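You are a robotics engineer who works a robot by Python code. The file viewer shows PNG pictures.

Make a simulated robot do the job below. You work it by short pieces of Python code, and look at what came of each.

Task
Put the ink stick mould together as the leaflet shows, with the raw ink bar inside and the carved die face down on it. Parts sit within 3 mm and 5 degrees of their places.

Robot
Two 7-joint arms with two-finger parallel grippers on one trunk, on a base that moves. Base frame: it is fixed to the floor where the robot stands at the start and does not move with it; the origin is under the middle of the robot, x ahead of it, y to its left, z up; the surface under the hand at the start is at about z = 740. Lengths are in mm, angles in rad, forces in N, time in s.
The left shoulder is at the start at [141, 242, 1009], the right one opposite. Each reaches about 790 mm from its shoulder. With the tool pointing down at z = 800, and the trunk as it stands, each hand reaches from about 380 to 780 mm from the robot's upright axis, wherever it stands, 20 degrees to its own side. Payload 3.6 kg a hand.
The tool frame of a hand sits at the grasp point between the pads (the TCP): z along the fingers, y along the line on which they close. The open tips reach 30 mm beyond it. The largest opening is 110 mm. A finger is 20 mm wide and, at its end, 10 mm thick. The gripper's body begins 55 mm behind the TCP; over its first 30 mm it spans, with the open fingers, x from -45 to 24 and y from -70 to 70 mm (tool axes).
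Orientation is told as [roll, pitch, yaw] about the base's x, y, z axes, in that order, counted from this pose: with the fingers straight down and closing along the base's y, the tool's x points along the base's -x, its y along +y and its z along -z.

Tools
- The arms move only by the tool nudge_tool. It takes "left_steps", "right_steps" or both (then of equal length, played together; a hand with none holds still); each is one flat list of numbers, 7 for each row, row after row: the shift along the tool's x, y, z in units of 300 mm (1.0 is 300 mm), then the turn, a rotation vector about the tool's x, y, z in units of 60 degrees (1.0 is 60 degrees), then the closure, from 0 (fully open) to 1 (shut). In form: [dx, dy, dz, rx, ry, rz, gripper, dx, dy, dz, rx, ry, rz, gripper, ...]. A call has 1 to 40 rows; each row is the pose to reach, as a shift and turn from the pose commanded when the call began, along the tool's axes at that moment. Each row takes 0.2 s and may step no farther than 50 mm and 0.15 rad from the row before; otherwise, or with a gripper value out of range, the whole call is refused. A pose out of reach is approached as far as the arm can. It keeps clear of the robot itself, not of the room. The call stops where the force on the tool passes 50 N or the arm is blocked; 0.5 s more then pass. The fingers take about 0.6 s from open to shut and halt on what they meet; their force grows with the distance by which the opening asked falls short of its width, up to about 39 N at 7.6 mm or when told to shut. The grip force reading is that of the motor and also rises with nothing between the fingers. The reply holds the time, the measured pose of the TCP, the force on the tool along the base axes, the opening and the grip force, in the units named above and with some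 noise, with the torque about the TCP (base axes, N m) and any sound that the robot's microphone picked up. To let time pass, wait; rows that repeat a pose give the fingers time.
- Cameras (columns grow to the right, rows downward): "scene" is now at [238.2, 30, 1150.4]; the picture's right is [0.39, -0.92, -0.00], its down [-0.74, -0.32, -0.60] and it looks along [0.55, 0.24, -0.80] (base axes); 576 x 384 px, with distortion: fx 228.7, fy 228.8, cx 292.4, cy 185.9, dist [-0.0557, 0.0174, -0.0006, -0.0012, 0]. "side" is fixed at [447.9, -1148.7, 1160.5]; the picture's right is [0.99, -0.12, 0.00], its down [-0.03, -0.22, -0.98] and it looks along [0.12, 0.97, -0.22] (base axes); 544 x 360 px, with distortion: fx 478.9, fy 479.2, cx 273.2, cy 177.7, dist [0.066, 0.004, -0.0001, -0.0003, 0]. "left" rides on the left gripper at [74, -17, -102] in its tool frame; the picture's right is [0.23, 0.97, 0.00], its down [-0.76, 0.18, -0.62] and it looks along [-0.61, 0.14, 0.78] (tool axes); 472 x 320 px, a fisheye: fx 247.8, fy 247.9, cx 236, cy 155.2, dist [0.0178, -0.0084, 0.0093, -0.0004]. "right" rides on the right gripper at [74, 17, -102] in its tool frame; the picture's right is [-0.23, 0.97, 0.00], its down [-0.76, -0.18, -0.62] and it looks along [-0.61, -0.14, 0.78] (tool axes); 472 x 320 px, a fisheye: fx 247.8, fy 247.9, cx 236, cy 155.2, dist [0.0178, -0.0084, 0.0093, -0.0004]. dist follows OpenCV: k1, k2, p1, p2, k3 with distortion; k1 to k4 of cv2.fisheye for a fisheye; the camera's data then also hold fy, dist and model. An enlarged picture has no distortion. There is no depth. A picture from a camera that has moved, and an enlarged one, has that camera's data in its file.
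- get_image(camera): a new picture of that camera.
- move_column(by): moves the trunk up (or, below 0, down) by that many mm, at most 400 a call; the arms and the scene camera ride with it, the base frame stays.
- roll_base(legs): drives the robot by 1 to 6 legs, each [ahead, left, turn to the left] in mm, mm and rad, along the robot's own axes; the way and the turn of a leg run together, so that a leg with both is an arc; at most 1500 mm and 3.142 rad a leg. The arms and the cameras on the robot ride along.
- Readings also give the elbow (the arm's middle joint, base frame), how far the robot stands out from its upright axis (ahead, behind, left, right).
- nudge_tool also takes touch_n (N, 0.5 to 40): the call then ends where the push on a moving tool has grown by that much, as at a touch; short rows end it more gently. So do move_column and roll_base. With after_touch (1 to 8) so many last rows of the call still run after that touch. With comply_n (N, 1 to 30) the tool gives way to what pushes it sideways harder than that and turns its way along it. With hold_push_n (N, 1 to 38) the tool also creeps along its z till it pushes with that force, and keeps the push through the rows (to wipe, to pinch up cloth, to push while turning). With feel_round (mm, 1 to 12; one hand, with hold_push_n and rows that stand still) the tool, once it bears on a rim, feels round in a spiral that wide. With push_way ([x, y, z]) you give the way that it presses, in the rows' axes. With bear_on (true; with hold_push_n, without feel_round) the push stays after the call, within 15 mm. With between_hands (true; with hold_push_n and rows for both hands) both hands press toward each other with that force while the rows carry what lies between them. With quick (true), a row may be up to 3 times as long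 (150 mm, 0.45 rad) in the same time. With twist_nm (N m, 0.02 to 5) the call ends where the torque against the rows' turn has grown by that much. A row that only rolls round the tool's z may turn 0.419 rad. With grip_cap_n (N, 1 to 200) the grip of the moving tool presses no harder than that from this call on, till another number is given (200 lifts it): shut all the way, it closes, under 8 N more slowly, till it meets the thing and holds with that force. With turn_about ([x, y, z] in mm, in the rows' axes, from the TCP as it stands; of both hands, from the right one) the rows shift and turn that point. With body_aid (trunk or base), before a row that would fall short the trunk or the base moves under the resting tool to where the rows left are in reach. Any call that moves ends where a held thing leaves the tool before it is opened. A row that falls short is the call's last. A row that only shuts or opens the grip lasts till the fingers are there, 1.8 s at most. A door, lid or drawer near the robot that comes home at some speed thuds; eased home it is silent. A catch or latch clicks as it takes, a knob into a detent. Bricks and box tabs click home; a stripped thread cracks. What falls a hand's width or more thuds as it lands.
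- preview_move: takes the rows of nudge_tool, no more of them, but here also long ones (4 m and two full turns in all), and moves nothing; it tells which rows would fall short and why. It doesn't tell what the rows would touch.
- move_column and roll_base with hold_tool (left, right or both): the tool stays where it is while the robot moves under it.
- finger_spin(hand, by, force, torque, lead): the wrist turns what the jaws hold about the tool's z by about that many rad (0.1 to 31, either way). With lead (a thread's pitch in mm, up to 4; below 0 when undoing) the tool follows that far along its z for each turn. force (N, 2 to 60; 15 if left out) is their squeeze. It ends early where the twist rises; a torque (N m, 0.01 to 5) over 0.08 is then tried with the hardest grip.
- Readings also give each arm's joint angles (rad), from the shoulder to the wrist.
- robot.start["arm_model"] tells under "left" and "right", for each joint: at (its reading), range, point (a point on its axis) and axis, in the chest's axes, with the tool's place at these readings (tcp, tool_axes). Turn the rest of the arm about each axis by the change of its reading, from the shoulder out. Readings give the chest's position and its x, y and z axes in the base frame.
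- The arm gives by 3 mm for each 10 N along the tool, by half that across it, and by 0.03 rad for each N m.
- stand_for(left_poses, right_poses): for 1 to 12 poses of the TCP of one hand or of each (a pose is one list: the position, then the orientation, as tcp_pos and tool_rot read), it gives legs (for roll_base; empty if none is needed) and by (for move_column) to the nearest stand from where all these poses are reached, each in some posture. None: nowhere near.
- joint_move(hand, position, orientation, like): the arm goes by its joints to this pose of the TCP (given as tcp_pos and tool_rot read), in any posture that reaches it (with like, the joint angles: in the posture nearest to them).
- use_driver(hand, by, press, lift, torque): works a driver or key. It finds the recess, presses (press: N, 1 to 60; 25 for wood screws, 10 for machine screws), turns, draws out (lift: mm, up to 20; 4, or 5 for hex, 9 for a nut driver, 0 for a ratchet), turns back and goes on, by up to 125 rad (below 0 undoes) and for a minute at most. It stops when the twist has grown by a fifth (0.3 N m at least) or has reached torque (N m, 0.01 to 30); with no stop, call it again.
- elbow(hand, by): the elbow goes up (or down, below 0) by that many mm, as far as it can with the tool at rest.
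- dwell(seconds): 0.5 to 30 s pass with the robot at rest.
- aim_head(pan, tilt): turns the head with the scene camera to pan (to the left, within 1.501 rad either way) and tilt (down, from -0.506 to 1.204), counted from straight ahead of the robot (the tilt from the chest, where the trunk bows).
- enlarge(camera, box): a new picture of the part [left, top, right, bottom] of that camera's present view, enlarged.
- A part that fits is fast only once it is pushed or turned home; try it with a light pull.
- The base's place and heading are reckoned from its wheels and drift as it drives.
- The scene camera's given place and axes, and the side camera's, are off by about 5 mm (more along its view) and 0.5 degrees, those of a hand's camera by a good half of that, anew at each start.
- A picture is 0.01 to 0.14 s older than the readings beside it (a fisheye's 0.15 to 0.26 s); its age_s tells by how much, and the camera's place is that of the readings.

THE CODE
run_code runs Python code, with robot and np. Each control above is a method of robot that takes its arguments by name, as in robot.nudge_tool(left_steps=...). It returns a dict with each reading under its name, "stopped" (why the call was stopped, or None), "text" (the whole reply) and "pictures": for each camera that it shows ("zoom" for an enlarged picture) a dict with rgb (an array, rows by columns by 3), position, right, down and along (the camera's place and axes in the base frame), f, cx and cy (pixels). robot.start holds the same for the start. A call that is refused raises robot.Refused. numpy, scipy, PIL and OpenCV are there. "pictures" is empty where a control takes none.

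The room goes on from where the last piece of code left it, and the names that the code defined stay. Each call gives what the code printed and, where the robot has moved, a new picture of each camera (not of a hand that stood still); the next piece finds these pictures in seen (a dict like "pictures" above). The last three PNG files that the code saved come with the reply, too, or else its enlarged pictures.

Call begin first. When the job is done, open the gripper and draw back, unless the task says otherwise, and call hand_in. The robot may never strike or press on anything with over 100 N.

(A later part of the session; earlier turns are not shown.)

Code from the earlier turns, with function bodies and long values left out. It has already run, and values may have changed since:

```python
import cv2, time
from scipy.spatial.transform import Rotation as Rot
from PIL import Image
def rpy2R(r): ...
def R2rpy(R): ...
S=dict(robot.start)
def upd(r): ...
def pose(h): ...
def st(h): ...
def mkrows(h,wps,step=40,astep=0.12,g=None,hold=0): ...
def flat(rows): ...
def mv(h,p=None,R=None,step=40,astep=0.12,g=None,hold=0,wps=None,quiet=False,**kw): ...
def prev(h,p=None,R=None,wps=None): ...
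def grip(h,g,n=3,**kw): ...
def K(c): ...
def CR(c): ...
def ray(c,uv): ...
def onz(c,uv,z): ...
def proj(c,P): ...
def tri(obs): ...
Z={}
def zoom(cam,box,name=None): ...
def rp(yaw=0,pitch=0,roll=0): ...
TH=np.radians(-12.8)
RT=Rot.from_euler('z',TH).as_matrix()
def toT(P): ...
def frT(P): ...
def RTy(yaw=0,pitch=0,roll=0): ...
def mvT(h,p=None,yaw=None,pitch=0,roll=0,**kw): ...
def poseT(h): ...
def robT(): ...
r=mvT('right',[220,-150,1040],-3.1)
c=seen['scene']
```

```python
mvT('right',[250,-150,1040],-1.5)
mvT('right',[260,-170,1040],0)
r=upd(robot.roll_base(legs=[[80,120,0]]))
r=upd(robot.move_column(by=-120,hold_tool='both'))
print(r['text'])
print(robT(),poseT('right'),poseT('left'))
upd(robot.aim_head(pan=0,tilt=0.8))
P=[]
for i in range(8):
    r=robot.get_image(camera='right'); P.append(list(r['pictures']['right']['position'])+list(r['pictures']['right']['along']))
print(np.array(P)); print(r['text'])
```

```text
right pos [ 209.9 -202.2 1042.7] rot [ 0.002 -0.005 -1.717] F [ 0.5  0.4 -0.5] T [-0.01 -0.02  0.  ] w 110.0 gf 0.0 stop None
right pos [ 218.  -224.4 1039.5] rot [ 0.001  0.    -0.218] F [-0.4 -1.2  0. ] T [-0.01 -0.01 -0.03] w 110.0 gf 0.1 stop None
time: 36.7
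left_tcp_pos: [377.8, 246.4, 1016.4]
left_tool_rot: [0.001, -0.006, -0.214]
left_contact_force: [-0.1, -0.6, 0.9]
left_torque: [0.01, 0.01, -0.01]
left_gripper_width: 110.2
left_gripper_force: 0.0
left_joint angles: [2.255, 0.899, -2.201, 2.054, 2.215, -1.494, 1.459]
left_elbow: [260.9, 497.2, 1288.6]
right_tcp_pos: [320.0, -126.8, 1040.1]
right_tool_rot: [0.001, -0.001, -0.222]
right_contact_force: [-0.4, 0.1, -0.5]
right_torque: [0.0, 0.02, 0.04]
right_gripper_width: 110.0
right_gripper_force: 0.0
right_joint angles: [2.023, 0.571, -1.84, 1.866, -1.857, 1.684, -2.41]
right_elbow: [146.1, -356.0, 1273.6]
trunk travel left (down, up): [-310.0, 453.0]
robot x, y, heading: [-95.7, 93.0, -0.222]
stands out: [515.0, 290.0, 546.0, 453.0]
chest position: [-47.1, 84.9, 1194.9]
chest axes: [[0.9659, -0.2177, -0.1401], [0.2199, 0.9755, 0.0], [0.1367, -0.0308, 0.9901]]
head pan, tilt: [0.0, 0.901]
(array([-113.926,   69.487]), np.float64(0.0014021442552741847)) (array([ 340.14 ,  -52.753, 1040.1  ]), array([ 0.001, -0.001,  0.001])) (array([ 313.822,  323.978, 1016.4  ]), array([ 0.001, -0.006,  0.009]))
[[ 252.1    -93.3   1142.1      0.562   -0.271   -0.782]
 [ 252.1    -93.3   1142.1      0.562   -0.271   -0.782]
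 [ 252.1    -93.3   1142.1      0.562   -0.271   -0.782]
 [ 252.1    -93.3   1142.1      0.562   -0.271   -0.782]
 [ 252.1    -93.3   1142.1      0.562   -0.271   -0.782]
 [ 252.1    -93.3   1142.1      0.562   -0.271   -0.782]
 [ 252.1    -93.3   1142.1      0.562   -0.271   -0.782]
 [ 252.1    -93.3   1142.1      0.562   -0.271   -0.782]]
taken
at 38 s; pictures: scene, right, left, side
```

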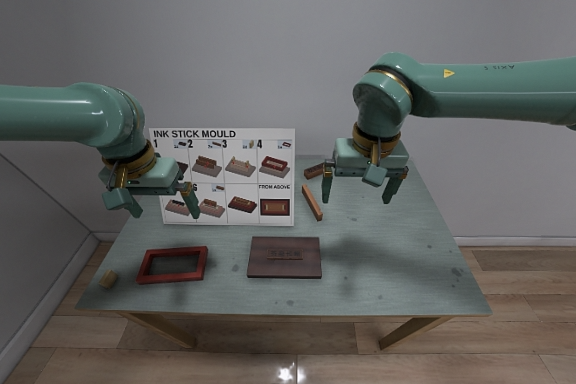

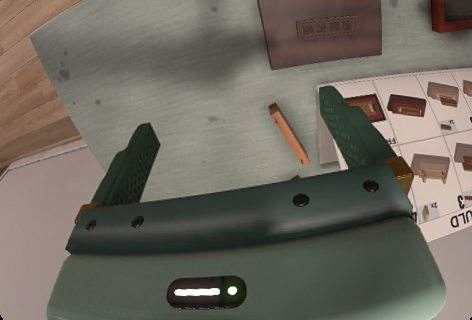

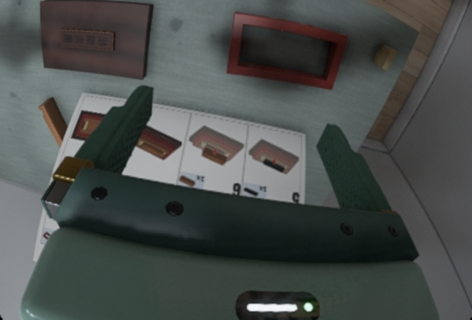

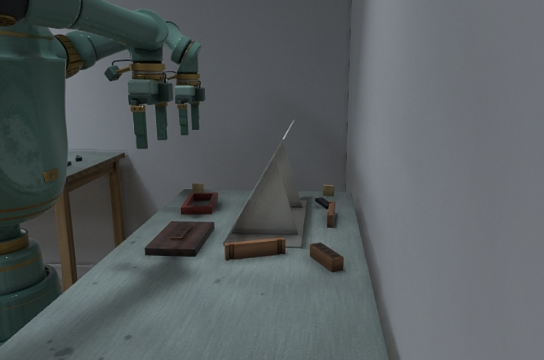

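```python
def camT(c):
    d=dict(c)
    for k in('position','right','down','along'): d[k]=toT(c[k])
    U,_,Vt=np.linalg.svd(np.array([d['right'],d['down'],d['along']])); M=U@Vt
    d['right'],d['down'],d['along']=M
    return d
SIZE={'left':(472,320),'right':(472,320),'scene':(576,384),'side':(544,360)}
def full(cam):
    c=camT(robot.get_image(camera=cam)['pictures'][cam]); c['cam']=cam
    if cam in('left','right'): c['tcp']=pose(cam)
    return c
def zm(cam,box):
    c=camT(zoom(cam,box)); c['cam']=cam; return c
def shot(cam,P,m=8,c=None):
    c=c or full(cam); uv=proj(c,P); W,H=SIZE[cam]
    b=[max(0,uv[:,0].min()-m),max(0,uv[:,1].min()-m),min(W,uv[:,0].max()+m),min(H,uv[:,1].max()+m)]
    return zm(cam,b)
def boxpts(c,s,yaw=0):
    R=Rot.from_euler('z',yaw).as_matrix()
    return np.array([[a*s[0]/2,b*s[1]/2,d*s[2]] for a in(-1,1) for b in(-1,1) for d in(0,1)])@R.T+c
def goT(h,p,yaw=None,pitch=0,roll=0,tol=0.4,n=3,R=None,**kw):
    if R is None: R=RTy(yaw,pitch,roll) if yaw is not None else pose(h)[1]
    P=frT(p)
    r=mv(h,P,R,quiet=True,hold=1,**kw)
    for i in range(n):
        if r['stopped'] or 'out of reach' in r['text']: break
        q,Rq=pose(h)
        if np.linalg.norm(q-P)<tol and np.linalg.norm(Rot.from_matrix(Rq.T@R).as_rotvec())<0.004: break
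        r=mv(h,P,R,quiet=True,hold=1)
    a,b=poseT(h); print(h,'T',a,b,'F',np.array(S[h+'_contact_force']),'w',S[h+'_gripper_width'],'it',i if n else 0,r['stopped'],[l for l in r['text'].split('\n') if 'reach' in l or 'sound' in l.lower() or 'heard' in l.lower()])
    return r
goT('left',[300,400,1000],0)
CAL={'right':[],'left':[],'scene':[]}
BC=np.array([344,91,740.])
def calview(h,p,yaw,pitch=0,roll=0):
    goT(h,p,yaw,pitch,roll,n=1)
    upd(robot.dwell(seconds=0.5))
    c=full(h)
    CAL[h].append((c,shot(h,boxpts(BC,[125,200,18]),c=c),shot(h,boxpts(BC+[0,0,18],[34,104,6]),c=c)))
c=full('scene'); CAL['scene'].append((c,shot('scene',boxpts(BC,[125,200,18]),c=c),shot('scene',boxpts(BC+[0,0,18],[34,104,6]),c=c)))
calview('right',[330,70,900],0)
calview('right',[335,75,850],-0.7)
calview('right',[335,100,860],-1.57)
Image.fromarray(CAL['right'][0][1]['rgb']).save('a.png');Image.fromarray(CAL['right'][2][1]['rgb']).save('b.png');Image.fromarray(CAL['right'][2][2]['rgb']).save('c.png')
```

```text
left T [300.845 400.505 999.7  ] [-0.003  0.007 -0.002] F [0.1 0.6 0.3] w 110.2 it 2 None []
right T [330.478  70.571 900.9  ] [ 0.002 -0.001  0.001] F [-0.5  0.3  0.4] w 110.0 it 0 None []
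right T [335.061  73.868 849.5  ] [ 0.001  0.    -0.704] F [-1.5 -0.1 -0.6] w 110.0 it 0 None []
right T [334.646  99.616 860.4  ] [-0.    -0.001 -1.569] F [-0.7 -0.5  0. ] w 110.0 it 0 None []
at 49 s; pictures: scene, right, left, side, a.png, b.png, c.png
```

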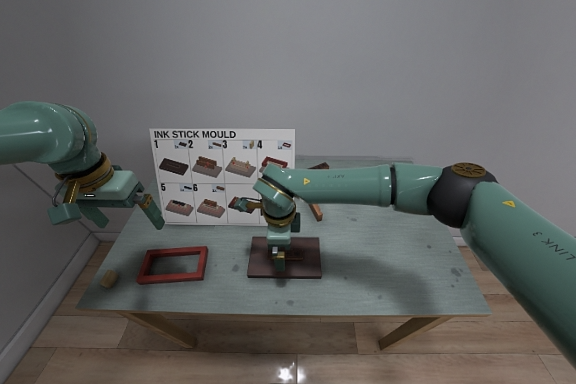

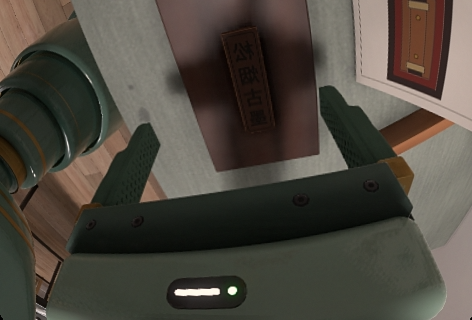

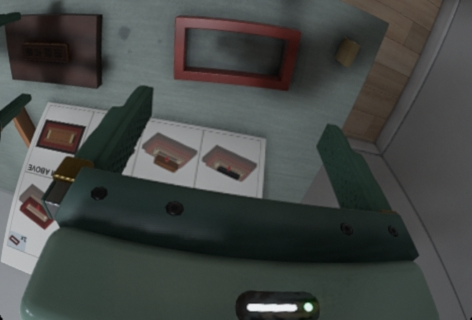

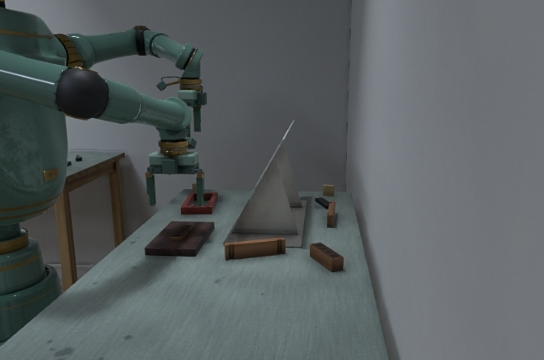

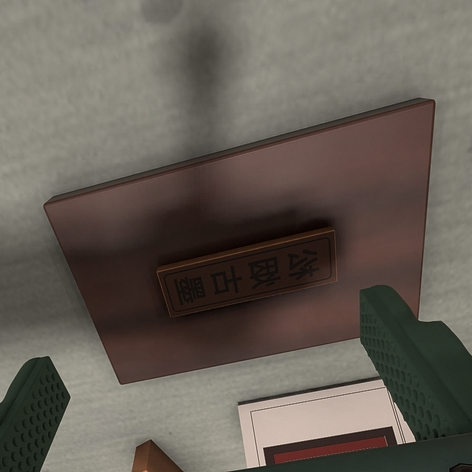

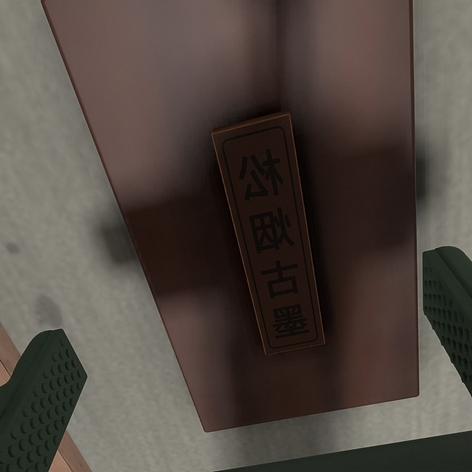

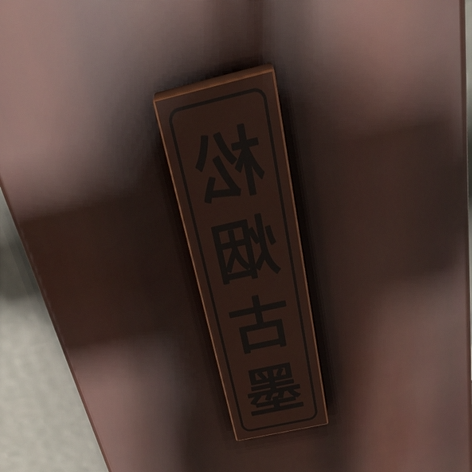

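```python
calview('right',[345,70,812],-1.57)
calview('right',[340,130,960],-1.57)
calview('right',[355,110,870],-2.4)
calview('right',[360,91,880],-3.1)
calview('right',[290,60,880],-1.57)
calview('right',[300,40,860],-0.4,pitch=-0.3)
calview('right',[330,-30,930],0)
calview('right',[335,91,815],0)
goT('right',[330,-60,900],0,n=0)
goT('right',[280,-230,980],0,n=0)
```

```text
right T [344.568  70.388 814.7  ] [-0.    -0.001 -1.569] F [-0.1  0.3 -0.3] w 110.0 it 0 None []
right T [338.554 131.166 962.9  ] [ 0.001  0.001 -1.566] F [-0.4  0.  -0.5] w 110.0 it 0 None []
right T [355.276 111.276 870.4  ] [-0.005  0.005 -2.397] F [ 0.3 -0.4  0.3] w 110.0 it 0 None []
right T [359.073  92.757 880.4  ] [ 0.01  -0.003 -3.101] F [ 0.9  0.6 -1. ] w 110.0 it 0 None []
right T [288.205  62.095 880.4  ] [-0.003  0.003 -1.567] F [-0.2  0.3  0.4] w 110.0 it 0 None []
right T [298.766  42.241 858.6  ] [-0.002 -0.301 -0.403] F [-0.5  0.1 -0.1] w 110.0 it 0 None []
right T [328.928 -30.484 929.   ] [-0.012  0.002  0.001] F [-0.4 -1.9 -0.1] w 110.0 it 0 None []
right T [334.881  91.363 816.3  ] [ 0.007  0.002 -0.001] F [ 0.1  0.6 -0.1] w 110.0 it 0 None []
right T [333.278 -58.209 901.2  ] [ 0.     0.002 -0.002] F [ 0.7 -0.2 -0.6] w 110.0 it 0 None []
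right T [ 279.398 -233.605  980.3  ] [-0.001  0.002 -0.002] F [0.3 0.5 0.1] w 110.0 it 0 None []
at 77 s; pictures: scene, right, side, 123_zoom.png, 128_zoom.png, 129_zoom.png
```

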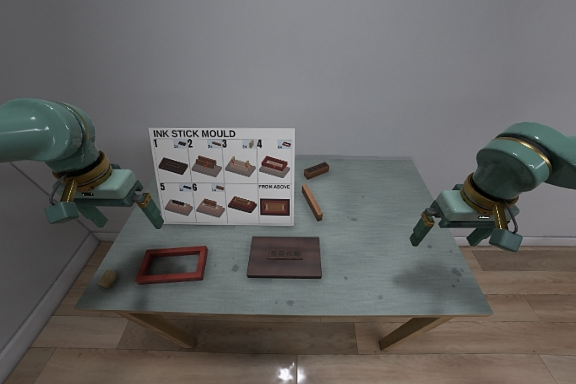

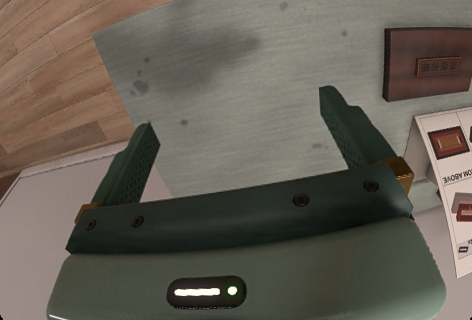

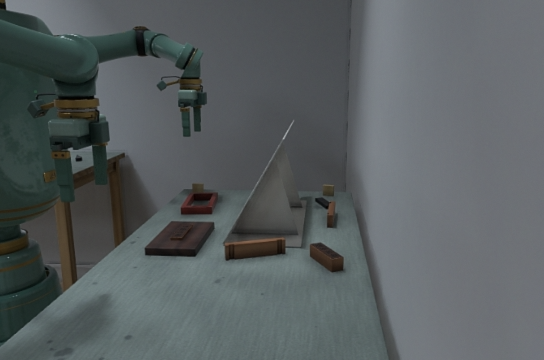

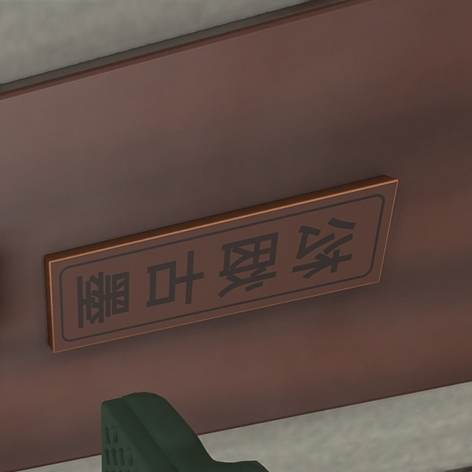

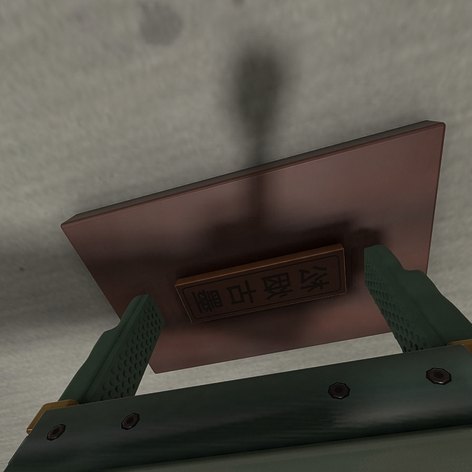

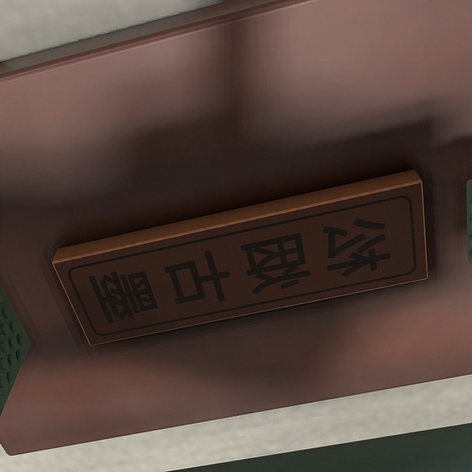

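```python
calview('left',[330,230,930],0)
calview('left',[330,110,900],0)
calview('left',[335,91,815],0)
calview('left',[335,105,850],0.7)
calview('left',[335,85,860],1.4)
calview('left',[300,130,870],0.4,pitch=-0.3)
calview('left',[335,100,860],-0.8)
calview('left',[345,70,812],-1.57)
calview('left',[340,130,960],-1.57)
calview('left',[360,91,880],-2.8)
goT('left',[330,200,930],-1.3,n=0)
goT('left',[300,380,980],0,n=0)
c=full('scene'); CAL['scene'].append((c,shot('scene',boxpts(BC,[125,200,18]),c=c),shot('scene',boxpts(BC+[0,0,18],[34,104,6]),c=c)))
import pickle; pickle.dump(CAL,open('cal.pkl','wb'))
def mont(ims,n=4,s=0.6,name='m.png'):
    ims=[cv2.resize(i,None,fx=s,fy=s,interpolation=cv2.INTER_AREA if s<1 else cv2.INTER_CUBIC) for i in ims]
    H=max(i.shape[0] for i in ims);W=max(i.shape[1] for i in ims)
    out=np.zeros((H*((len(ims)+n-1)//n),W*min(n,len(ims)),3),np.uint8)
    for k,i in enumerate(ims): out[k//n*H:k//n*H+i.shape[0],k%n*W:k%n*W+i.shape[1]]=i
    Image.fromarray(out).save(name)
mont([v[1]['rgb'] for v in CAL['left']],name='a.png');mont([v[1]['rgb'] for v in CAL['right']],name='b.png')
```

```text
left T [329.945 231.348 928.4  ] [-0.002 -0.004 -0.003] F [ 0.5  0.2 -0.6] w 110.2 it 0 None []
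left T [330.361 109.    899.6  ] [-0.002  0.005  0.   ] F [-0.3  0.9  0.5] w 110.2 it 0 None []
left T [333.919  90.631 814.1  ] [ 0.001 -0.001 -0.001] F [-0.1  0.9 -0.6] w 110.2 it 0 None []
left T [335.52  105.249 848.8  ] [ 0.001 -0.001  0.7  ] F [ 0.8 -0.8  0.4] w 110.2 it 0 None []
left T [336.813  86.469 859.9  ] [0.005 0.001 1.404] F [ 0.6  0.5 -0.4] w 110.2 it 0 None []
left T [300.444 130.096 870.3  ] [ 0.001 -0.295  0.405] F [-0.1  0.   1.3] w 110.2 it 0 None []
left T [336.162 100.165 858.4  ] [-0.003 -0.001 -0.8  ] F [ 0.8  0.4 -0.1] w 110.2 it 0 None []
left T [344.497  67.09  812.6  ] [-0.003 -0.002 -1.565] F [0.2 0.2 0.5] w 110.2 it 0 None []
left T [340.637 131.024 959.2  ] [ 0.     0.004 -1.574] F [-0.5  0.3  0.2] w 110.2 it 0 None []
left T [360.017  90.408 881.7  ] [ 0.009  0.002 -2.798] F [ 0.3  0.1 -0.1] w 110.2 it 0 None []
left T [330.505 197.737 930.7  ] [ 0.002  0.    -1.303] F [-0.3  0.6  0.2] w 110.2 it 0 None []
left T [298.162 380.718 982.5  ] [0.    0.001 0.001] F [ 0.1 -0.4  0.1] w 110.2 it 0 None []
at 113 s; pictures: scene, left, side, a.png, b.png
```

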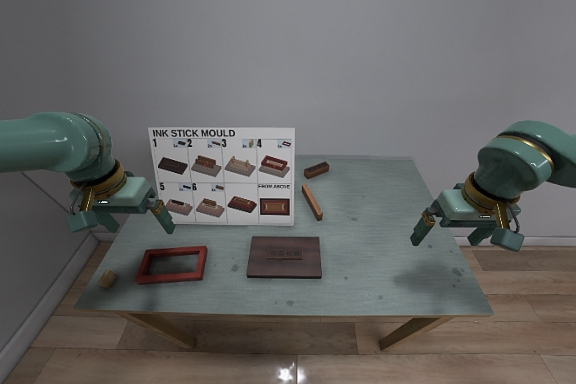

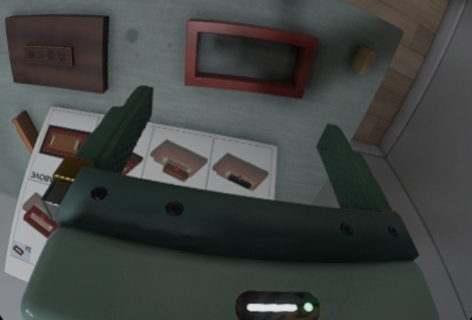

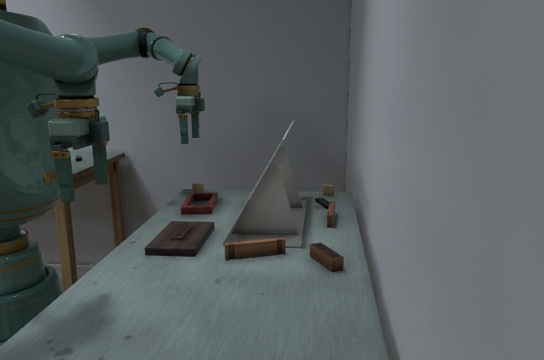

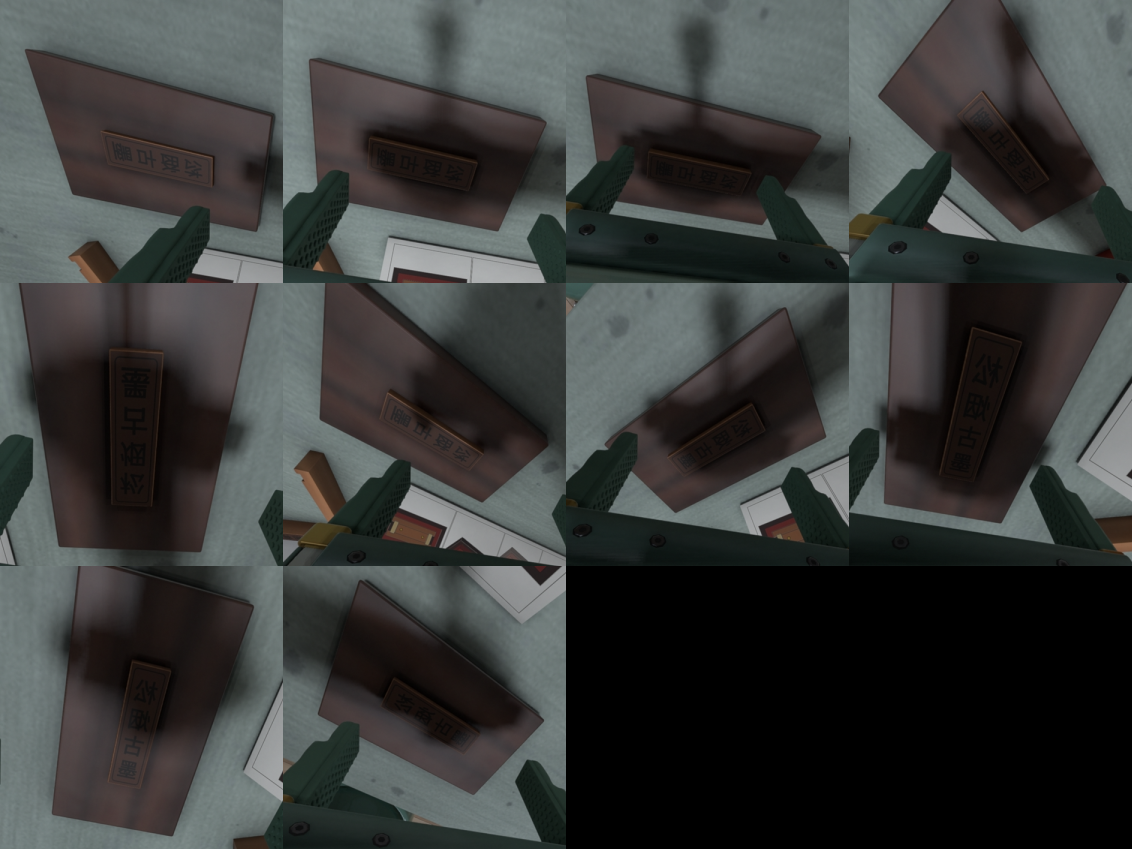

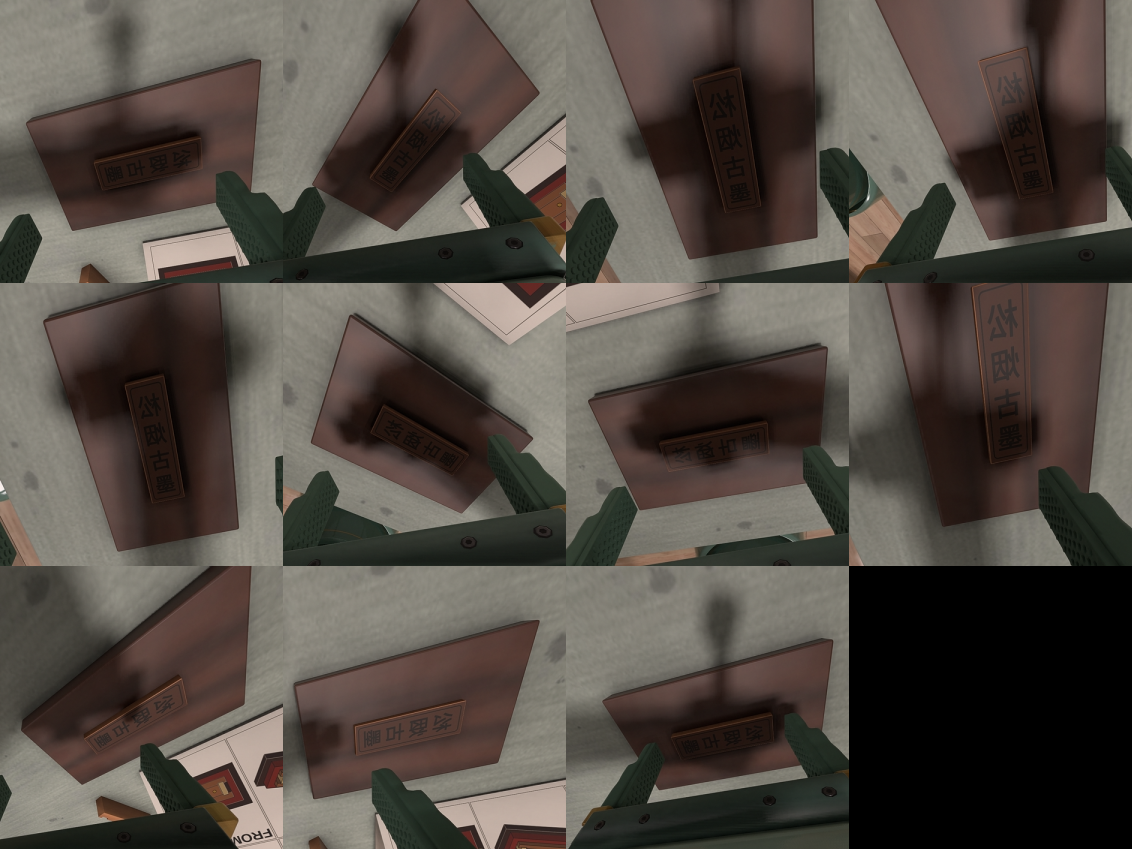

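```python
from scipy.optimize import least_squares
CC={k:np.zeros(6) for k in SIZE}
def corr(c,x=None):
    x=CC[c['cam']] if x is None else x
    M=CR(c); d=dict(c); d['position']=np.array(c['position'])+x[:3]@M
    d['right'],d['down'],d['along']=Rot.from_rotvec(x[3:]).as_matrix()@M
    return d
def ortho(c,ctr,z,size,res=0.2,yaw=0):
    # image: columns toward -v, rows toward -u
    W,H=int(size[1]/res),int(size[0]/res)
    jj,ii=np.meshgrid(np.arange(W),np.arange(H))
    P=o2w(np.c_[jj.ravel(),ii.ravel()],ctr,z,size,res,yaw)
    uv=proj(c,P).astype(np.float32).reshape(H,W,2)
    return cv2.remap(c['rgb'],uv[...,0],uv[...,1],cv2.INTER_CUBIC)
def o2w(px,ctr,z,size,res=0.2,yaw=0):
    px=np.array(px,float).reshape(-1,2)
    a=size[0]/2-px[:,1]*res; b=size[1]/2-px[:,0]*res
    return np.c_[ctr[0]+a*np.cos(yaw)-b*np.sin(yaw),ctr[1]+a*np.sin(yaw)+b*np.cos(yaw),np.full(len(a),z)]
def hp(im):
    g=np.log(im[...,0].astype(np.float32)+8)
    g=cv2.GaussianBlur(g,(0,0),1.5)-cv2.GaussianBlur(g,(0,0),10)
    return g/np.sqrt(cv2.GaussianBlur(g*g,(0,0),25)+1e-5)
V=[v for k in('right','left','scene') for v in CAL[k]]
sz=(56,124)
O=[ortho(v[2],BC,764,sz) for v in V]
mont(O,n=4,s=0.5,name='a.png')
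```

```text
at 113 s; pictures: a.png
```

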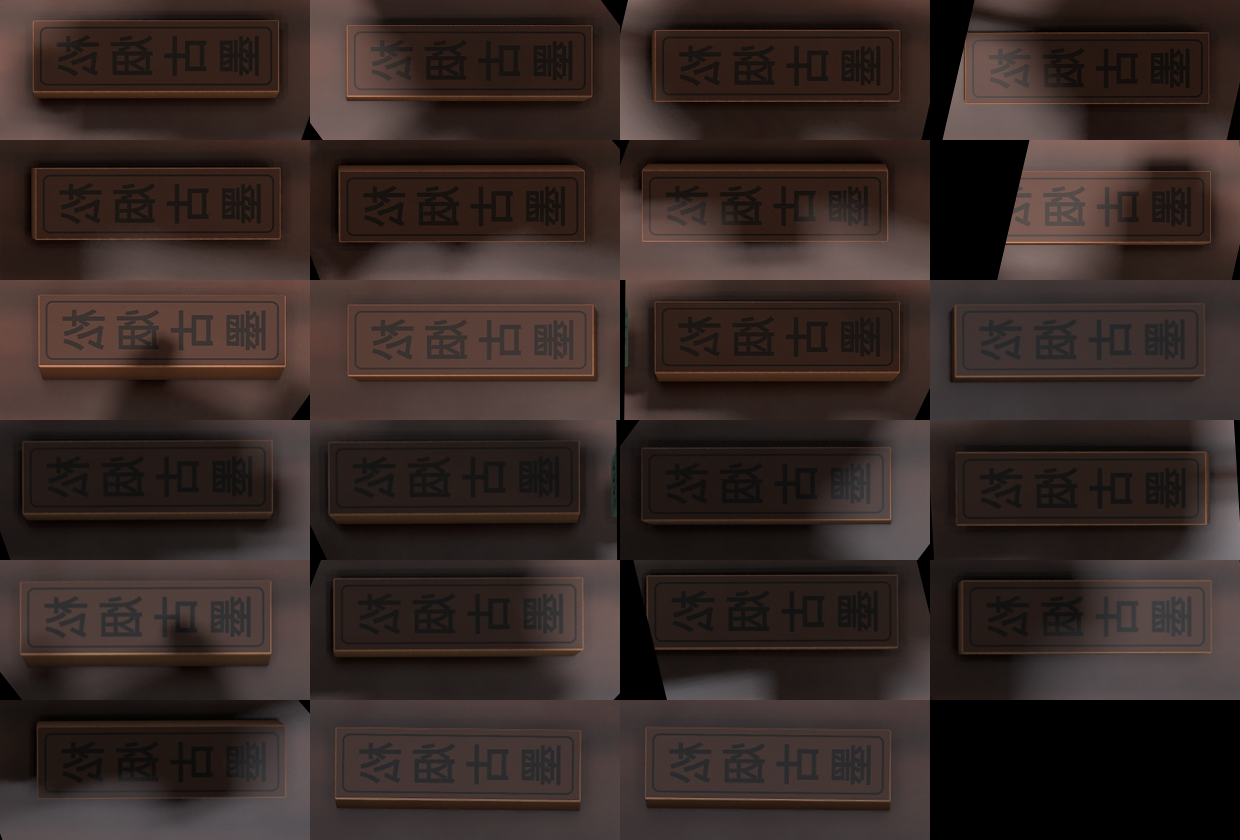

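```python
def match(img,tpl,c0,rad):
    h,w=tpl.shape; x0=int(round(c0[0]-w//2-rad)); y0=int(round(c0[1]-h//2-rad))
    pad=200; I=cv2.copyMakeBorder(img,pad,pad,pad,pad,cv2.BORDER_CONSTANT,value=0)
    sub=I[y0+pad:y0+pad+h+2*rad,x0+pad:x0+pad+w+2*rad]
    m=cv2.matchTemplate(sub,tpl,cv2.TM_CCOEFF_NORMED); _,s,_,(x,y)=cv2.minMaxLoc(m)
    dx=dy=0
    if 0<x<m.shape[1]-1: dx=0.5*(m[y,x-1]-m[y,x+1])/(m[y,x-1]-2*m[y,x]+m[y,x+1])
    if 0<y<m.shape[0]-1: dy=0.5*(m[y-1,x]-m[y+1,x])/(m[y-1,x]-2*m[y,x]+m[y+1,x])
    return np.array([x0+x+dx+w//2,y0+y+dy+h//2]),s
ref=hp(O[2]); cs=[(150,131),(265,131),(375,131),(490,131)]
TPL=[ref[y-62:y+63,x-58:x+59] for x,y in cs]
BIG=ref[69:194,85:546]
def plinth_obs(c,ctr=BC,yaw=0,rad=60):
    I=hp(ortho(c,ctr,764,sz,yaw=yaw)); p,s=match(I,BIG,(315,131),rad); out=[]
    for k,(t,c0) in enumerate(zip(TPL,cs)):
        q,s=match(I,t,np.array(c0)+p-(315,131),10)
        if s>0.55: out.append((k,proj(c,o2w(q,ctr,764,sz,yaw=yaw))[0],s))
    return out
PO=[plinth_obs(v[2]) for v in V]
print([len(o) for o in PO])
def sample(img,P):
    return cv2.remap(img,P[...,0].astype(np.float32),P[...,1].astype(np.float32),cv2.INTER_LINEAR)
def edge_obs(c,A,B,rad=6,n=12,t0=0.08,t1=0.92,thr=3.0,wfun=None):
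    """image edge points near the projected segment A-B: list of (t, uv)"""
    img=c.setdefault('_g',None)
    if img is None: img=c['_g']=cv2.GaussianBlur(c['rgb'].astype(np.float32),(0,0),0.8)
    H,W=img.shape[:2]; out=[]
    ts=np.linspace(t0,t1,n); P=A+ts[:,None]*(B-A)
    if (((P-c['position'])@c['along'])<20).any(): return out
    uv=proj(c,P); uv2=proj(c,P+(B-A)*0.01)
    s=np.arange(-rad,rad+0.01,0.5); l=np.arange(-3,4)
    for t,p,q in zip(ts,uv,uv2):
        d=(q-p)/np.linalg.norm(q-p); nn=np.array([-d[1],d[0]])
        G=p+s[:,None,None]*nn+l[None,:,None]*d
        if G[...,0].min()<1 or G[...,1].min()<1 or G[...,0].max()>W-2 or G[...,1].max()>H-2: continue
        pr=sample(img,G).mean(1)
        if wfun: pr=wfun(pr)
        g=np.linalg.norm(pr[2:]-pr[:-2],axis=-1) if pr.ndim>1 else np.abs(pr[2:]-pr[:-2])
        k=int(np.argmax(g))
        if g[k]<thr or k==0 or k==len(g)-1: continue
        o=0.5*(g[k-1]-g[k+1])/(g[k-1]-2*g[k]+g[k+1]-1e-9)
        out.append((t,p+nn*(s[k+1]+0.5*o)))
    return out
def line_res(c,A,B,rays):
    # distance (mm) between rays and 3D line
    d=(B-A)/np.linalg.norm(B-A); n=np.cross(rays,d); n/=np.linalg.norm(n,axis=1)[:,None]
    return n@(A-c['position'])
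def unp(x): return {'right':x[0:6]*[1,1,1,.01,.01,.01],'left':x[6:12]*[1,1,1,.01,.01,.01],'scene':x[12:18]*[1,1,1,.01,.01,.01]}
P0=o2w(cs,BC,764,sz)
def res1(x):
    cc=unp(x); Pp=P0+np.c_[x[18:26].reshape(4,2),np.full(4,x[26])]; r=[]
    for v,o in zip(V,PO):
        if not o: continue
        c=corr(v[2],cc[v[2]['cam']]); ks=[a[0] for a in o]; rr=ray(c,[a[1] for a in o])
        r+=list(np.cross(Pp[ks]-c['position'],rr).ravel()/0.3)
    r+=list(x[:18]/np.array(([3]*3+[.5]*3)*2+[6]*3+[.8]*3))
    return np.array(r)
s1=least_squares(res1,np.zeros(27),loss='soft_l1'); x=s1.x
print(x[:6],x[6:12],x[12:18],x[18:]); rr=res1(x)[:-18].reshape(-1,3)*0.3
i=0
for v,o in zip(V,PO):
    print(v[2]['cam'],np.linalg.norm(rr[i:i+len(o)],axis=1)); i+=len(o)
```

```text
[4, 4, 4, 4, 4, 4, 4, 3, 4, 4, 4, 4, 4, 4, 4, 4, 4, 4, 4, 4, 4, 4, 4]
[ 2.925  2.876 -8.751  0.06   0.763 -0.138] [-5.174  3.594 -3.511 -0.578 -1.165 -0.043] [ 0.974 -4.843 -8.244 -0.327  0.109  0.937] [1.877 2.284 1.937 2.114 1.95  1.947 1.98  1.744 6.909]
right [0.614 0.552 0.489 0.417]
right [0.363 0.184 0.051 0.189]
right [0.335 0.176 0.134 0.214]
right [0.533 0.668 0.759 0.889]
right [0.469 0.308 0.202 0.082]
right [0.557 0.441 0.381 0.298]
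right [1.655 1.559 1.475 1.383]
right [0.298 0.228 0.23 ]
right [1.067 0.911 0.792 0.654]
right [1.231 1.302 1.357 1.435]
right [0.298 0.193 0.087 0.116]
left [0.549 0.49  0.495 0.55 ]
left [0.432 0.553 0.705 0.863]
left [0.25  0.348 0.481 0.602]
left [0.14  0.194 0.365 0.537]
left [0.758 0.603 0.513 0.544]
left [0.496 0.378 0.335 0.444]
left [0.249 0.235 0.3   0.434]
left [0.264 0.222 0.281 0.417]
left [0.518 0.403 0.235 0.094]
left [1.097 0.872 0.688 0.528]
scene [0.081 0.018 0.051 0.095]
scene [0.117 0.024 0.018 0.077]
at 113 s; pictures: none, as the robot has not moved
```

```python
def rect(cx,cy,yaw,a,b,z):
    R=Rot.from_euler('z',yaw).as_matrix()
    return np.array([[-a/2,-b/2,0],[a/2,-b/2,0],[a/2,b/2,0],[-a/2,b/2,0]])@R.T+[cx,cy,z]
def draw(c,segs,pts=None,s=1,col=(0,255,0)):
    im=cv2.resize(c['rgb'],None,fx=s,fy=s,interpolation=cv2.INTER_CUBIC).copy()
    for A,B in segs:
        P=A+np.linspace(0,1,12)[:,None]*(B-A)
        if (((P-c['position'])@c['along'])<10).any(): continue
        uv=(proj(c,P)+0.5)*s-0.5
        cv2.polylines(im,[np.round(uv*16).astype(np.int32)],False,col,1,cv2.LINE_AA,4)
    if pts is not None:
        for p in pts: cv2.circle(im,tuple(np.round(((np.array(p)+.5)*s-.5)*16).astype(int)),24,(255,255,0),-1,cv2.LINE_AA,4)
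    return im
# per-view pose perturbation model
def pert(c,e):
    d=dict(c); d['position']=c['position']+e[:3]; M=CR(c)@Rot.from_rotvec(e[3:]*.001).as_matrix().T
    d['right'],d['down'],d['along']=M; return d
NV=len(V)
def plate_edges(q,c):
    # q: cx,cy,yaw,a,b,ztop ; only silhouette top edges
    T=rect(*q); E=[]
    for i in range(4):
        A,B=T[i],T[(i+1)%4]; nrm=np.cross(B-A,[0,0,1])
        if nrm@(c['position']-A)<0: E.append((i,A,B))
    return E
x1=s1.x.copy()
q=np.array([346,93,0.005,116,192,765.])
def chroma(pr): return np.stack([pr[:,0]-pr[:,1],pr[:,1]*0.7],1)
ims=[]
for v in V[:4]+V[11:15]:
    c=corr(v[1],unp(x1)[v[1]['cam']]); E=plate_edges(q,c)
    pts=[p for i,A,B in E for t,p in edge_obs(c,A,B,12,20)]
    ims.append(draw(c,[(A,B) for i,A,B in E],pts))
mont(ims,4,0.7,'a.png')
```

```text
at 113 s; pictures: a.png
```

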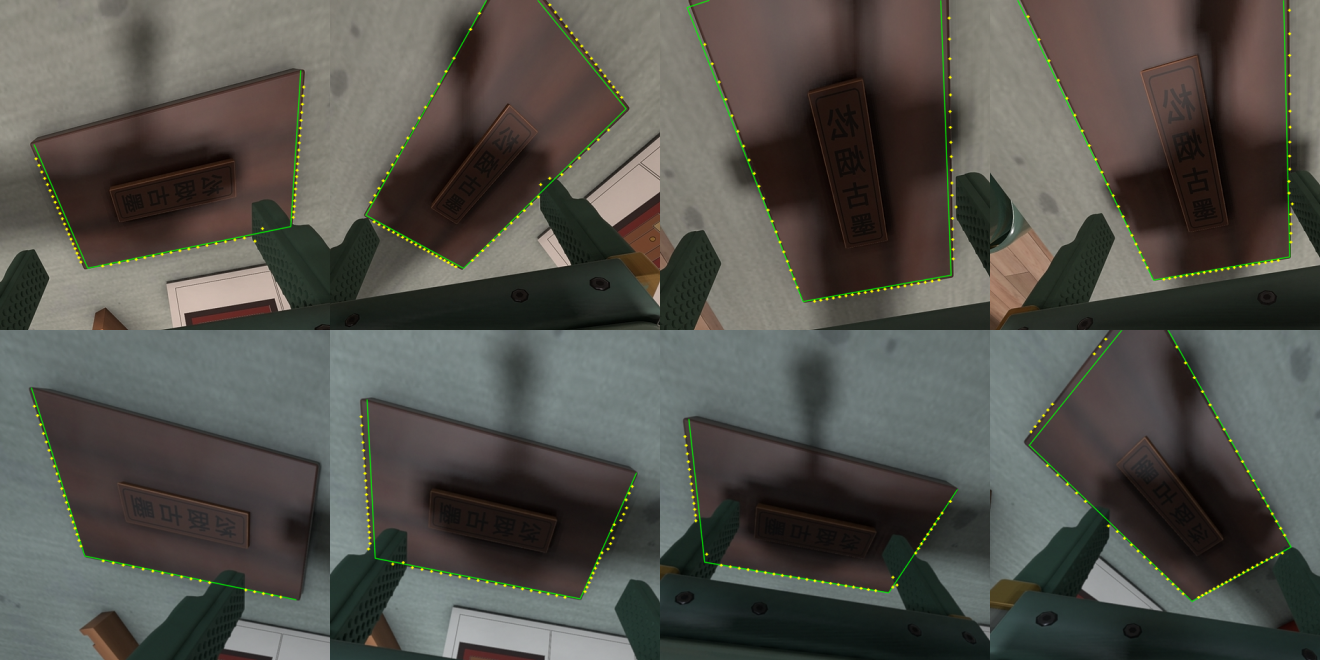

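```python
def getEO(q,cc,ee,rad):
    EO=[]
    for k,v in enumerate(V):
        c=pert(corr(v[1],cc[v[1]['cam']]),ee[k]); c['_g']=v[1].get('_g')
        o=[]
        for i,A,B in plate_edges(q,c):
            e=edge_obs(c,A,B,rad,14,thr=5)
            if len(e)>=3: o.append((i,np.array([p for t,p in e])))
        v[1]['_g']=c['_g']; EO.append(o)
    return EO
def res2(x,EO,detail=False):
    cc=unp(x); Pp=P0+np.c_[x[18:26].reshape(4,2),np.full(4,x[26])]; qq=q+x[27:33]*[1,1,.01,1,1,1]; ee=x[33:].reshape(-1,6); r=[]; T=rect(*qq)
    for k,v in enumerate(V):
        o=PO[k]; c=pert(corr(v[2],cc[v[2]['cam']]),ee[k])
        if o: r.append(np.cross(Pp[[a[0] for a in o]]-c['position'],ray(c,[a[1] for a in o])).ravel()/0.07)
        c=pert(corr(v[1],cc[v[1]['cam']]),ee[k])
        for i,pts in EO[k]: r.append(line_res(c,T[i],T[(i+1)%4],ray(c,pts))/0.3)
    r=np.concatenate(r); r=np.sign(r)*np.sqrt(2*np.log1p(r*r/2))
    if detail: return r
    return np.r_[r,x[:18]/np.array(([2,2,3]+[.4]*3)*2+[4,4,6]+[.7]*3),(ee/[.6,.6,.6,1.5,1.5,1.5]).ravel()]
x=np.r_[x1,np.zeros(6),np.zeros(6*NV)]; x[30]=2;x[31]=5
t=time.time()
for rad in (10,4):
    EO=getEO(q+x[27:33]*[1,1,.01,1,1,1],unp(x),x[33:].reshape(-1,6),rad)
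    s2=least_squares(res2,x,args=(EO,),max_nfev=15); x=s2.x
    print(time.time()-t,x[:6],x[6:12],x[12:18],x[18:27],q+x[27:33]*[1,1,.01,1,1,1],np.std(res2(x,EO,True)))
print(x[33:].reshape(-1,6))
print('sd',np.sqrt(np.diag(np.linalg.inv(s2.jac.T@s2.jac)))[:33])
x2=x.copy()
```

```text
31.602938413619995 [ 1.748  0.365 -5.249  0.223  0.096  0.056] [-3.922  0.033 -1.002  0.117 -0.401 -0.495] [ 3.161 -9.327 -1.289  0.84   0.453  0.918] [1.76  2.016 1.782 1.955 1.794 1.876 1.812 1.756 4.008] [347.476  91.876   0.001 119.49  199.204 758.469] 0.4947583213617011
55.56212329864502 [ 1.705  0.339 -5.252  0.227  0.081  0.048] [-3.925  0.034 -1.019  0.114 -0.4   -0.506] [ 3.15  -9.406 -1.306  0.854  0.447  0.908] [1.758 2.021 1.779 1.955 1.789 1.872 1.805 1.747 3.971] [347.479  91.873   0.001 119.507 199.229 758.432] 0.35980799988407713
[[ 0.042 -0.579 -0.394 -0.784  0.695 -0.683]
 [-0.008 -0.163 -0.385 -0.807 -0.148  0.742]
 [-0.189 -0.221  0.093  1.119  0.52   0.563]
 [ 0.739 -0.21   0.582  0.448 -0.632 -0.393]
 [-0.567  0.774  0.68  -0.427  0.727 -0.739]
 [-0.616 -0.037 -0.188 -0.677  0.495 -0.495]
 [-0.074 -0.801 -0.423 -2.162  0.567  1.182]
 [ 0.058  0.297  0.344 -0.369  0.075 -0.34 ]
 [-1.169  0.3   -0.255  0.165  1.652  0.683]
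 [ 0.907  0.863 -0.182 -0.045 -1.316 -0.409]
 [ 0.157 -0.245 -0.064 -0.202  0.079 -0.229]
 [ 0.465 -0.316  0.149 -0.293 -0.811 -0.369]
 [-0.233  0.334 -0.583  0.542  1.3   -0.276]
 [ 0.022 -0.102 -0.094  0.163  0.32   0.176]
 [-0.301 -0.292  0.453  1.075 -0.245  0.767]
 [ 0.212  0.586 -0.134  0.37   0.699  0.032]
 [-0.005  0.14  -0.425 -1.065  0.005 -0.102]
 [-0.241 -0.047  0.516 -0.555 -0.728 -0.341]
 [-0.303 -0.719  0.116 -0.238  0.392 -0.468]
 [ 0.329  0.207 -0.49   0.833 -1.008  0.814]
 [ 0.631  0.301  0.528  0.752  0.012 -0.727]
 [ 0.18  -0.084 -0.057  0.049  0.166  0.178]
 [-0.037  0.014  0.213 -0.193  0.226  0.264]]
sd [0.297 0.778 0.942 0.087 0.139 0.155 0.293 0.768 0.947 0.088 0.138 0.156 1.325 1.429 1.56  0.203 0.227 0.196 0.19  0.193 0.179 0.177 0.177 0.175 0.187 0.188
 1.208 0.183 0.183 0.194 0.281 0.461 1.229]
at 113 s; pictures: none, as the robot has not moved
```

```python
CC.update(unp(x2))
_full=full
def full(cam):
    c=camT(robot.get_image(camera=cam)['pictures'][cam]); c['cam']=cam
    return corr(c)
def zm(cam,box):
    c=camT(zoom(cam,box)); c['cam']=cam; return corr(c)
# room corner from the side camera
cs_=camT(Z['wall']); v=ray(cs_,[243,100])[0]; print('corner u',(cs_['position']+v*(1420-cs_['position'][1])/v[1]))
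goT('left',[290,380,1080],0,n=0)
goT('right',[260,-230,1020],0,n=0)
def drive(u,v,hd,**kw):
    p,h0=robT(); d=np.array([u,v])-p
    a=d@[np.cos(h0),np.sin(h0)]; l=d@[-np.sin(h0),np.cos(h0)]
    legs=[]
    if np.hypot(a,l)>3: legs.append([float(a),float(l),0])
    if abs(hd-h0)>0.005: legs.append([0,0,float(hd-h0)])
    r=upd(robot.roll_base(legs=legs,**kw)); print(r['stopped'],robT(),S['stands out'],poseT('left')[0],poseT('right')[0]); return r
drive(-114,260,-0.96)
```

```text
corner u [ 815.398 1420.     784.455]
left T [ 292.036  380.147 1077.2  ] [-0.001 -0.002  0.001] F [0.2 0.3 0.2] w 110.2 it 0 None []
right T [ 259.368 -232.105 1018.4  ] [-0.001 -0.006  0.009] F [ 0.5  0.1 -0.1] w 110.0 it 0 None []
None (array([-120.587,  262.2  ]), np.float64(-0.9365978557447258)) [463.0, 303.0, 585.0, 596.0] [ 372.695  113.593 1077.4  ] [-139.704 -220.121 1019.6  ]
at 119 s; pictures: scene, right, left, side
```

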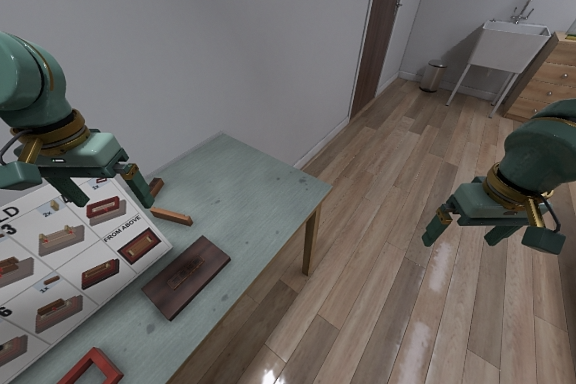

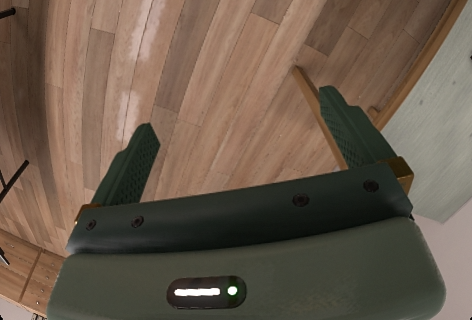

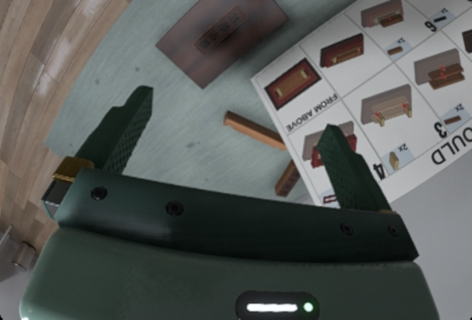

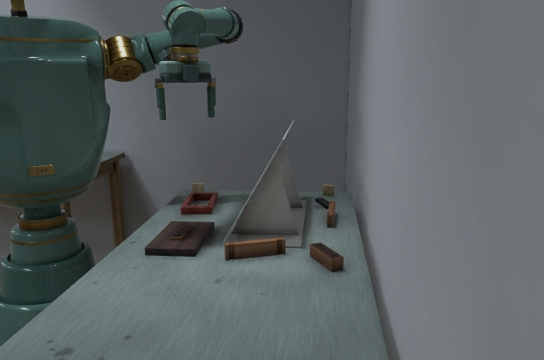

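```python
drive(30,290,robT()[1])
upd(robot.aim_head(pan=0.95,tilt=0.75))
print(toT(S['chest position']),toT(S['left_elbow']),S['left_joint angles'])
prev('left',wps=[(frT([720,300,1060]),RTy(-1.57)),(frT([720,300,790]),RTy(-1.57))])
```

```text
None (array([ 29.936, 293.424]), np.float64(-0.9335978557447259)) [463.0, 321.0, 585.0, 597.0] [ 520.82  144.99 1077.9 ] [   7.898 -190.484 1019.6  ]
[  62.831  250.649 1191.8  ] [ 565.454  429.242 1279.7  ] [2.417, 1.115, -2.143, 2.089, 2.428, -1.808, 1.442]
every row is in reach
at 123 s; pictures: scene, right, left, side
```

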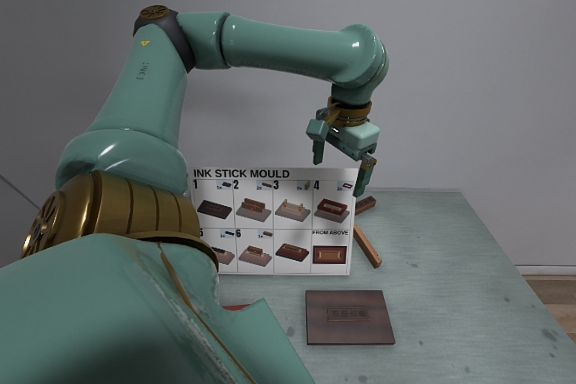

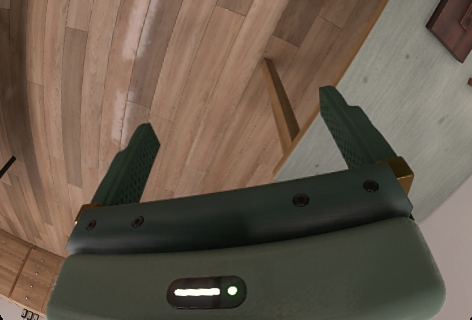

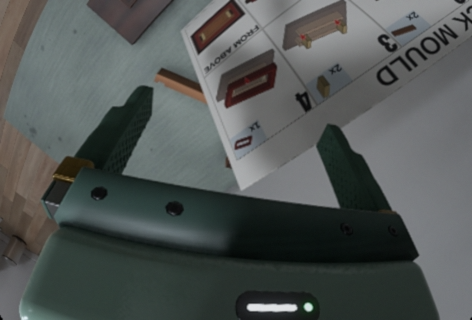

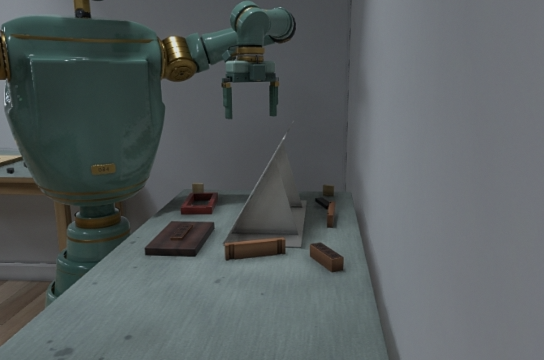

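```python
OT=np.zeros(3)
def toT(P): return (np.array(P,float)-OT)@RT
def frT(P): return np.array(P,float)@RT.T+OT
def camT(c):
    d=dict(c); d['position']=toT(c['position'])
    U,_,Vt=np.linalg.svd(np.array([c['right'],c['down'],c['along']])@RT); M=U@Vt
    d['right'],d['down'],d['along']=M
    return d
PLATE=np.array([347.48,91.87,0.001,119.5,199.2,758.43])
PP=P0+np.c_[x2[18:26].reshape(4,2),np.full(4,x2[26])]
print(PP)
def fit_plate(c,q0=None,rads=(14,6,3),skip=()):
    q=(PLATE if q0 is None else q0).copy()
    for rad in rads:
        EO=[(i,np.array([p for t,p in edge_obs(c,A,B,rad,24,thr=5)])) for i,A,B in plate_edges(q,c) if i not in skip]
        EO=[(i,ray(c,p)) for i,p in EO if len(p)>=3]
        def f(y):
            T=rect(*y,*q[3:]); return np.r_[np.concatenate([line_res(c,T[i],T[(i+1)%4],r) for i,r in EO]),(y-q[:3])*[.01,.01,1]]
        s=least_squares(f,q[:3],loss='cauchy',f_scale=0.4); q[:3]=s.x
    return q,[(i,len(r)) for i,r in EO],np.median(np.abs(s.fun))
def rereg(q):
    # make the seen plate pose q coincide with PLATE
    global TH,RT,OT
    Pb=frT([q[0],q[1],0]); TH=TH+q[2]-PLATE[2]; RT=Rot.from_euler('z',TH).as_matrix(); OT=Pb-np.array([PLATE[0],PLATE[1],0])@RT.T
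def plinth_pose(c,ctr=BC,rad=90):
    o=plinth_obs(c,ctr,0,rad); ks=[a[0] for a in o]; Q=onz(c,[a[1] for a in o],PP[0,2])[:,:2]; Pm=PP[ks,:2]
    a=Q-Q.mean(0); b=Pm-Pm.mean(0); th=np.arctan2((b[:,0]*a[:,1]-b[:,1]*a[:,0]).sum(),(a*b).sum())
    R=np.array([[np.cos(th),-np.sin(th)],[np.sin(th),np.cos(th)]]); ctr=Q.mean(0)+R@(PLATE[:2]-Pm.mean(0))
    return np.r_[ctr,PLATE[2]+th,PLATE[3:]],[round(a[2],2) for a in o]
c=shot('scene',boxpts(BC,[150,230,18]))
q_,sc=plinth_pose(c); print(q_,sc)
print(fit_plate(c,q_))
```

```text
[[347.558 125.021 767.971]
 [347.579 101.955 767.971]
 [347.589  79.872 767.971]
 [347.605  56.747 767.971]]
[348.76   96.471   0.011 119.5   199.2   758.43 ] [0.95, 0.95, 0.95, 0.94]
(array([348.671,  96.451,   0.012, 119.5  , 199.2  , 758.43 ]), [(0, 24), (1, 24)], np.float64(0.0349090340860169))
at 123 s; pictures: 208_zoom.png
```

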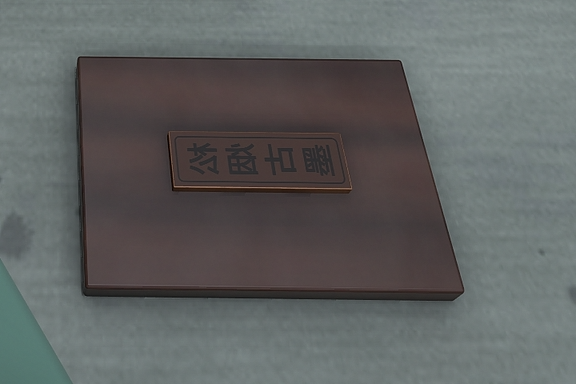

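```python
rereg(q_)
goT('left',[690,400,1070],-1.57,n=0)
print(toT(S['left_elbow']),S['left_joint angles'])
upd(robot.dwell(seconds=0.5))
c=full('left'); Z['b1']=c
z=shot('left',boxpts(np.array([710,370,740.]),[200,330,30]),c=c); Z['b1z']=z
```

```text
left T [ 690.174  400.095 1070.   ] [ 0.003  0.002 -1.571] F [-0.5 -1.  -0.4] w 110.2 it 0 None []
[ 495.257  592.557 1162.   ] [2.154, 1.834, -1.665, 1.766, 2.482, -2.468, 0.269]
at 125 s; pictures: scene, left, side, 212_zoom.png
```

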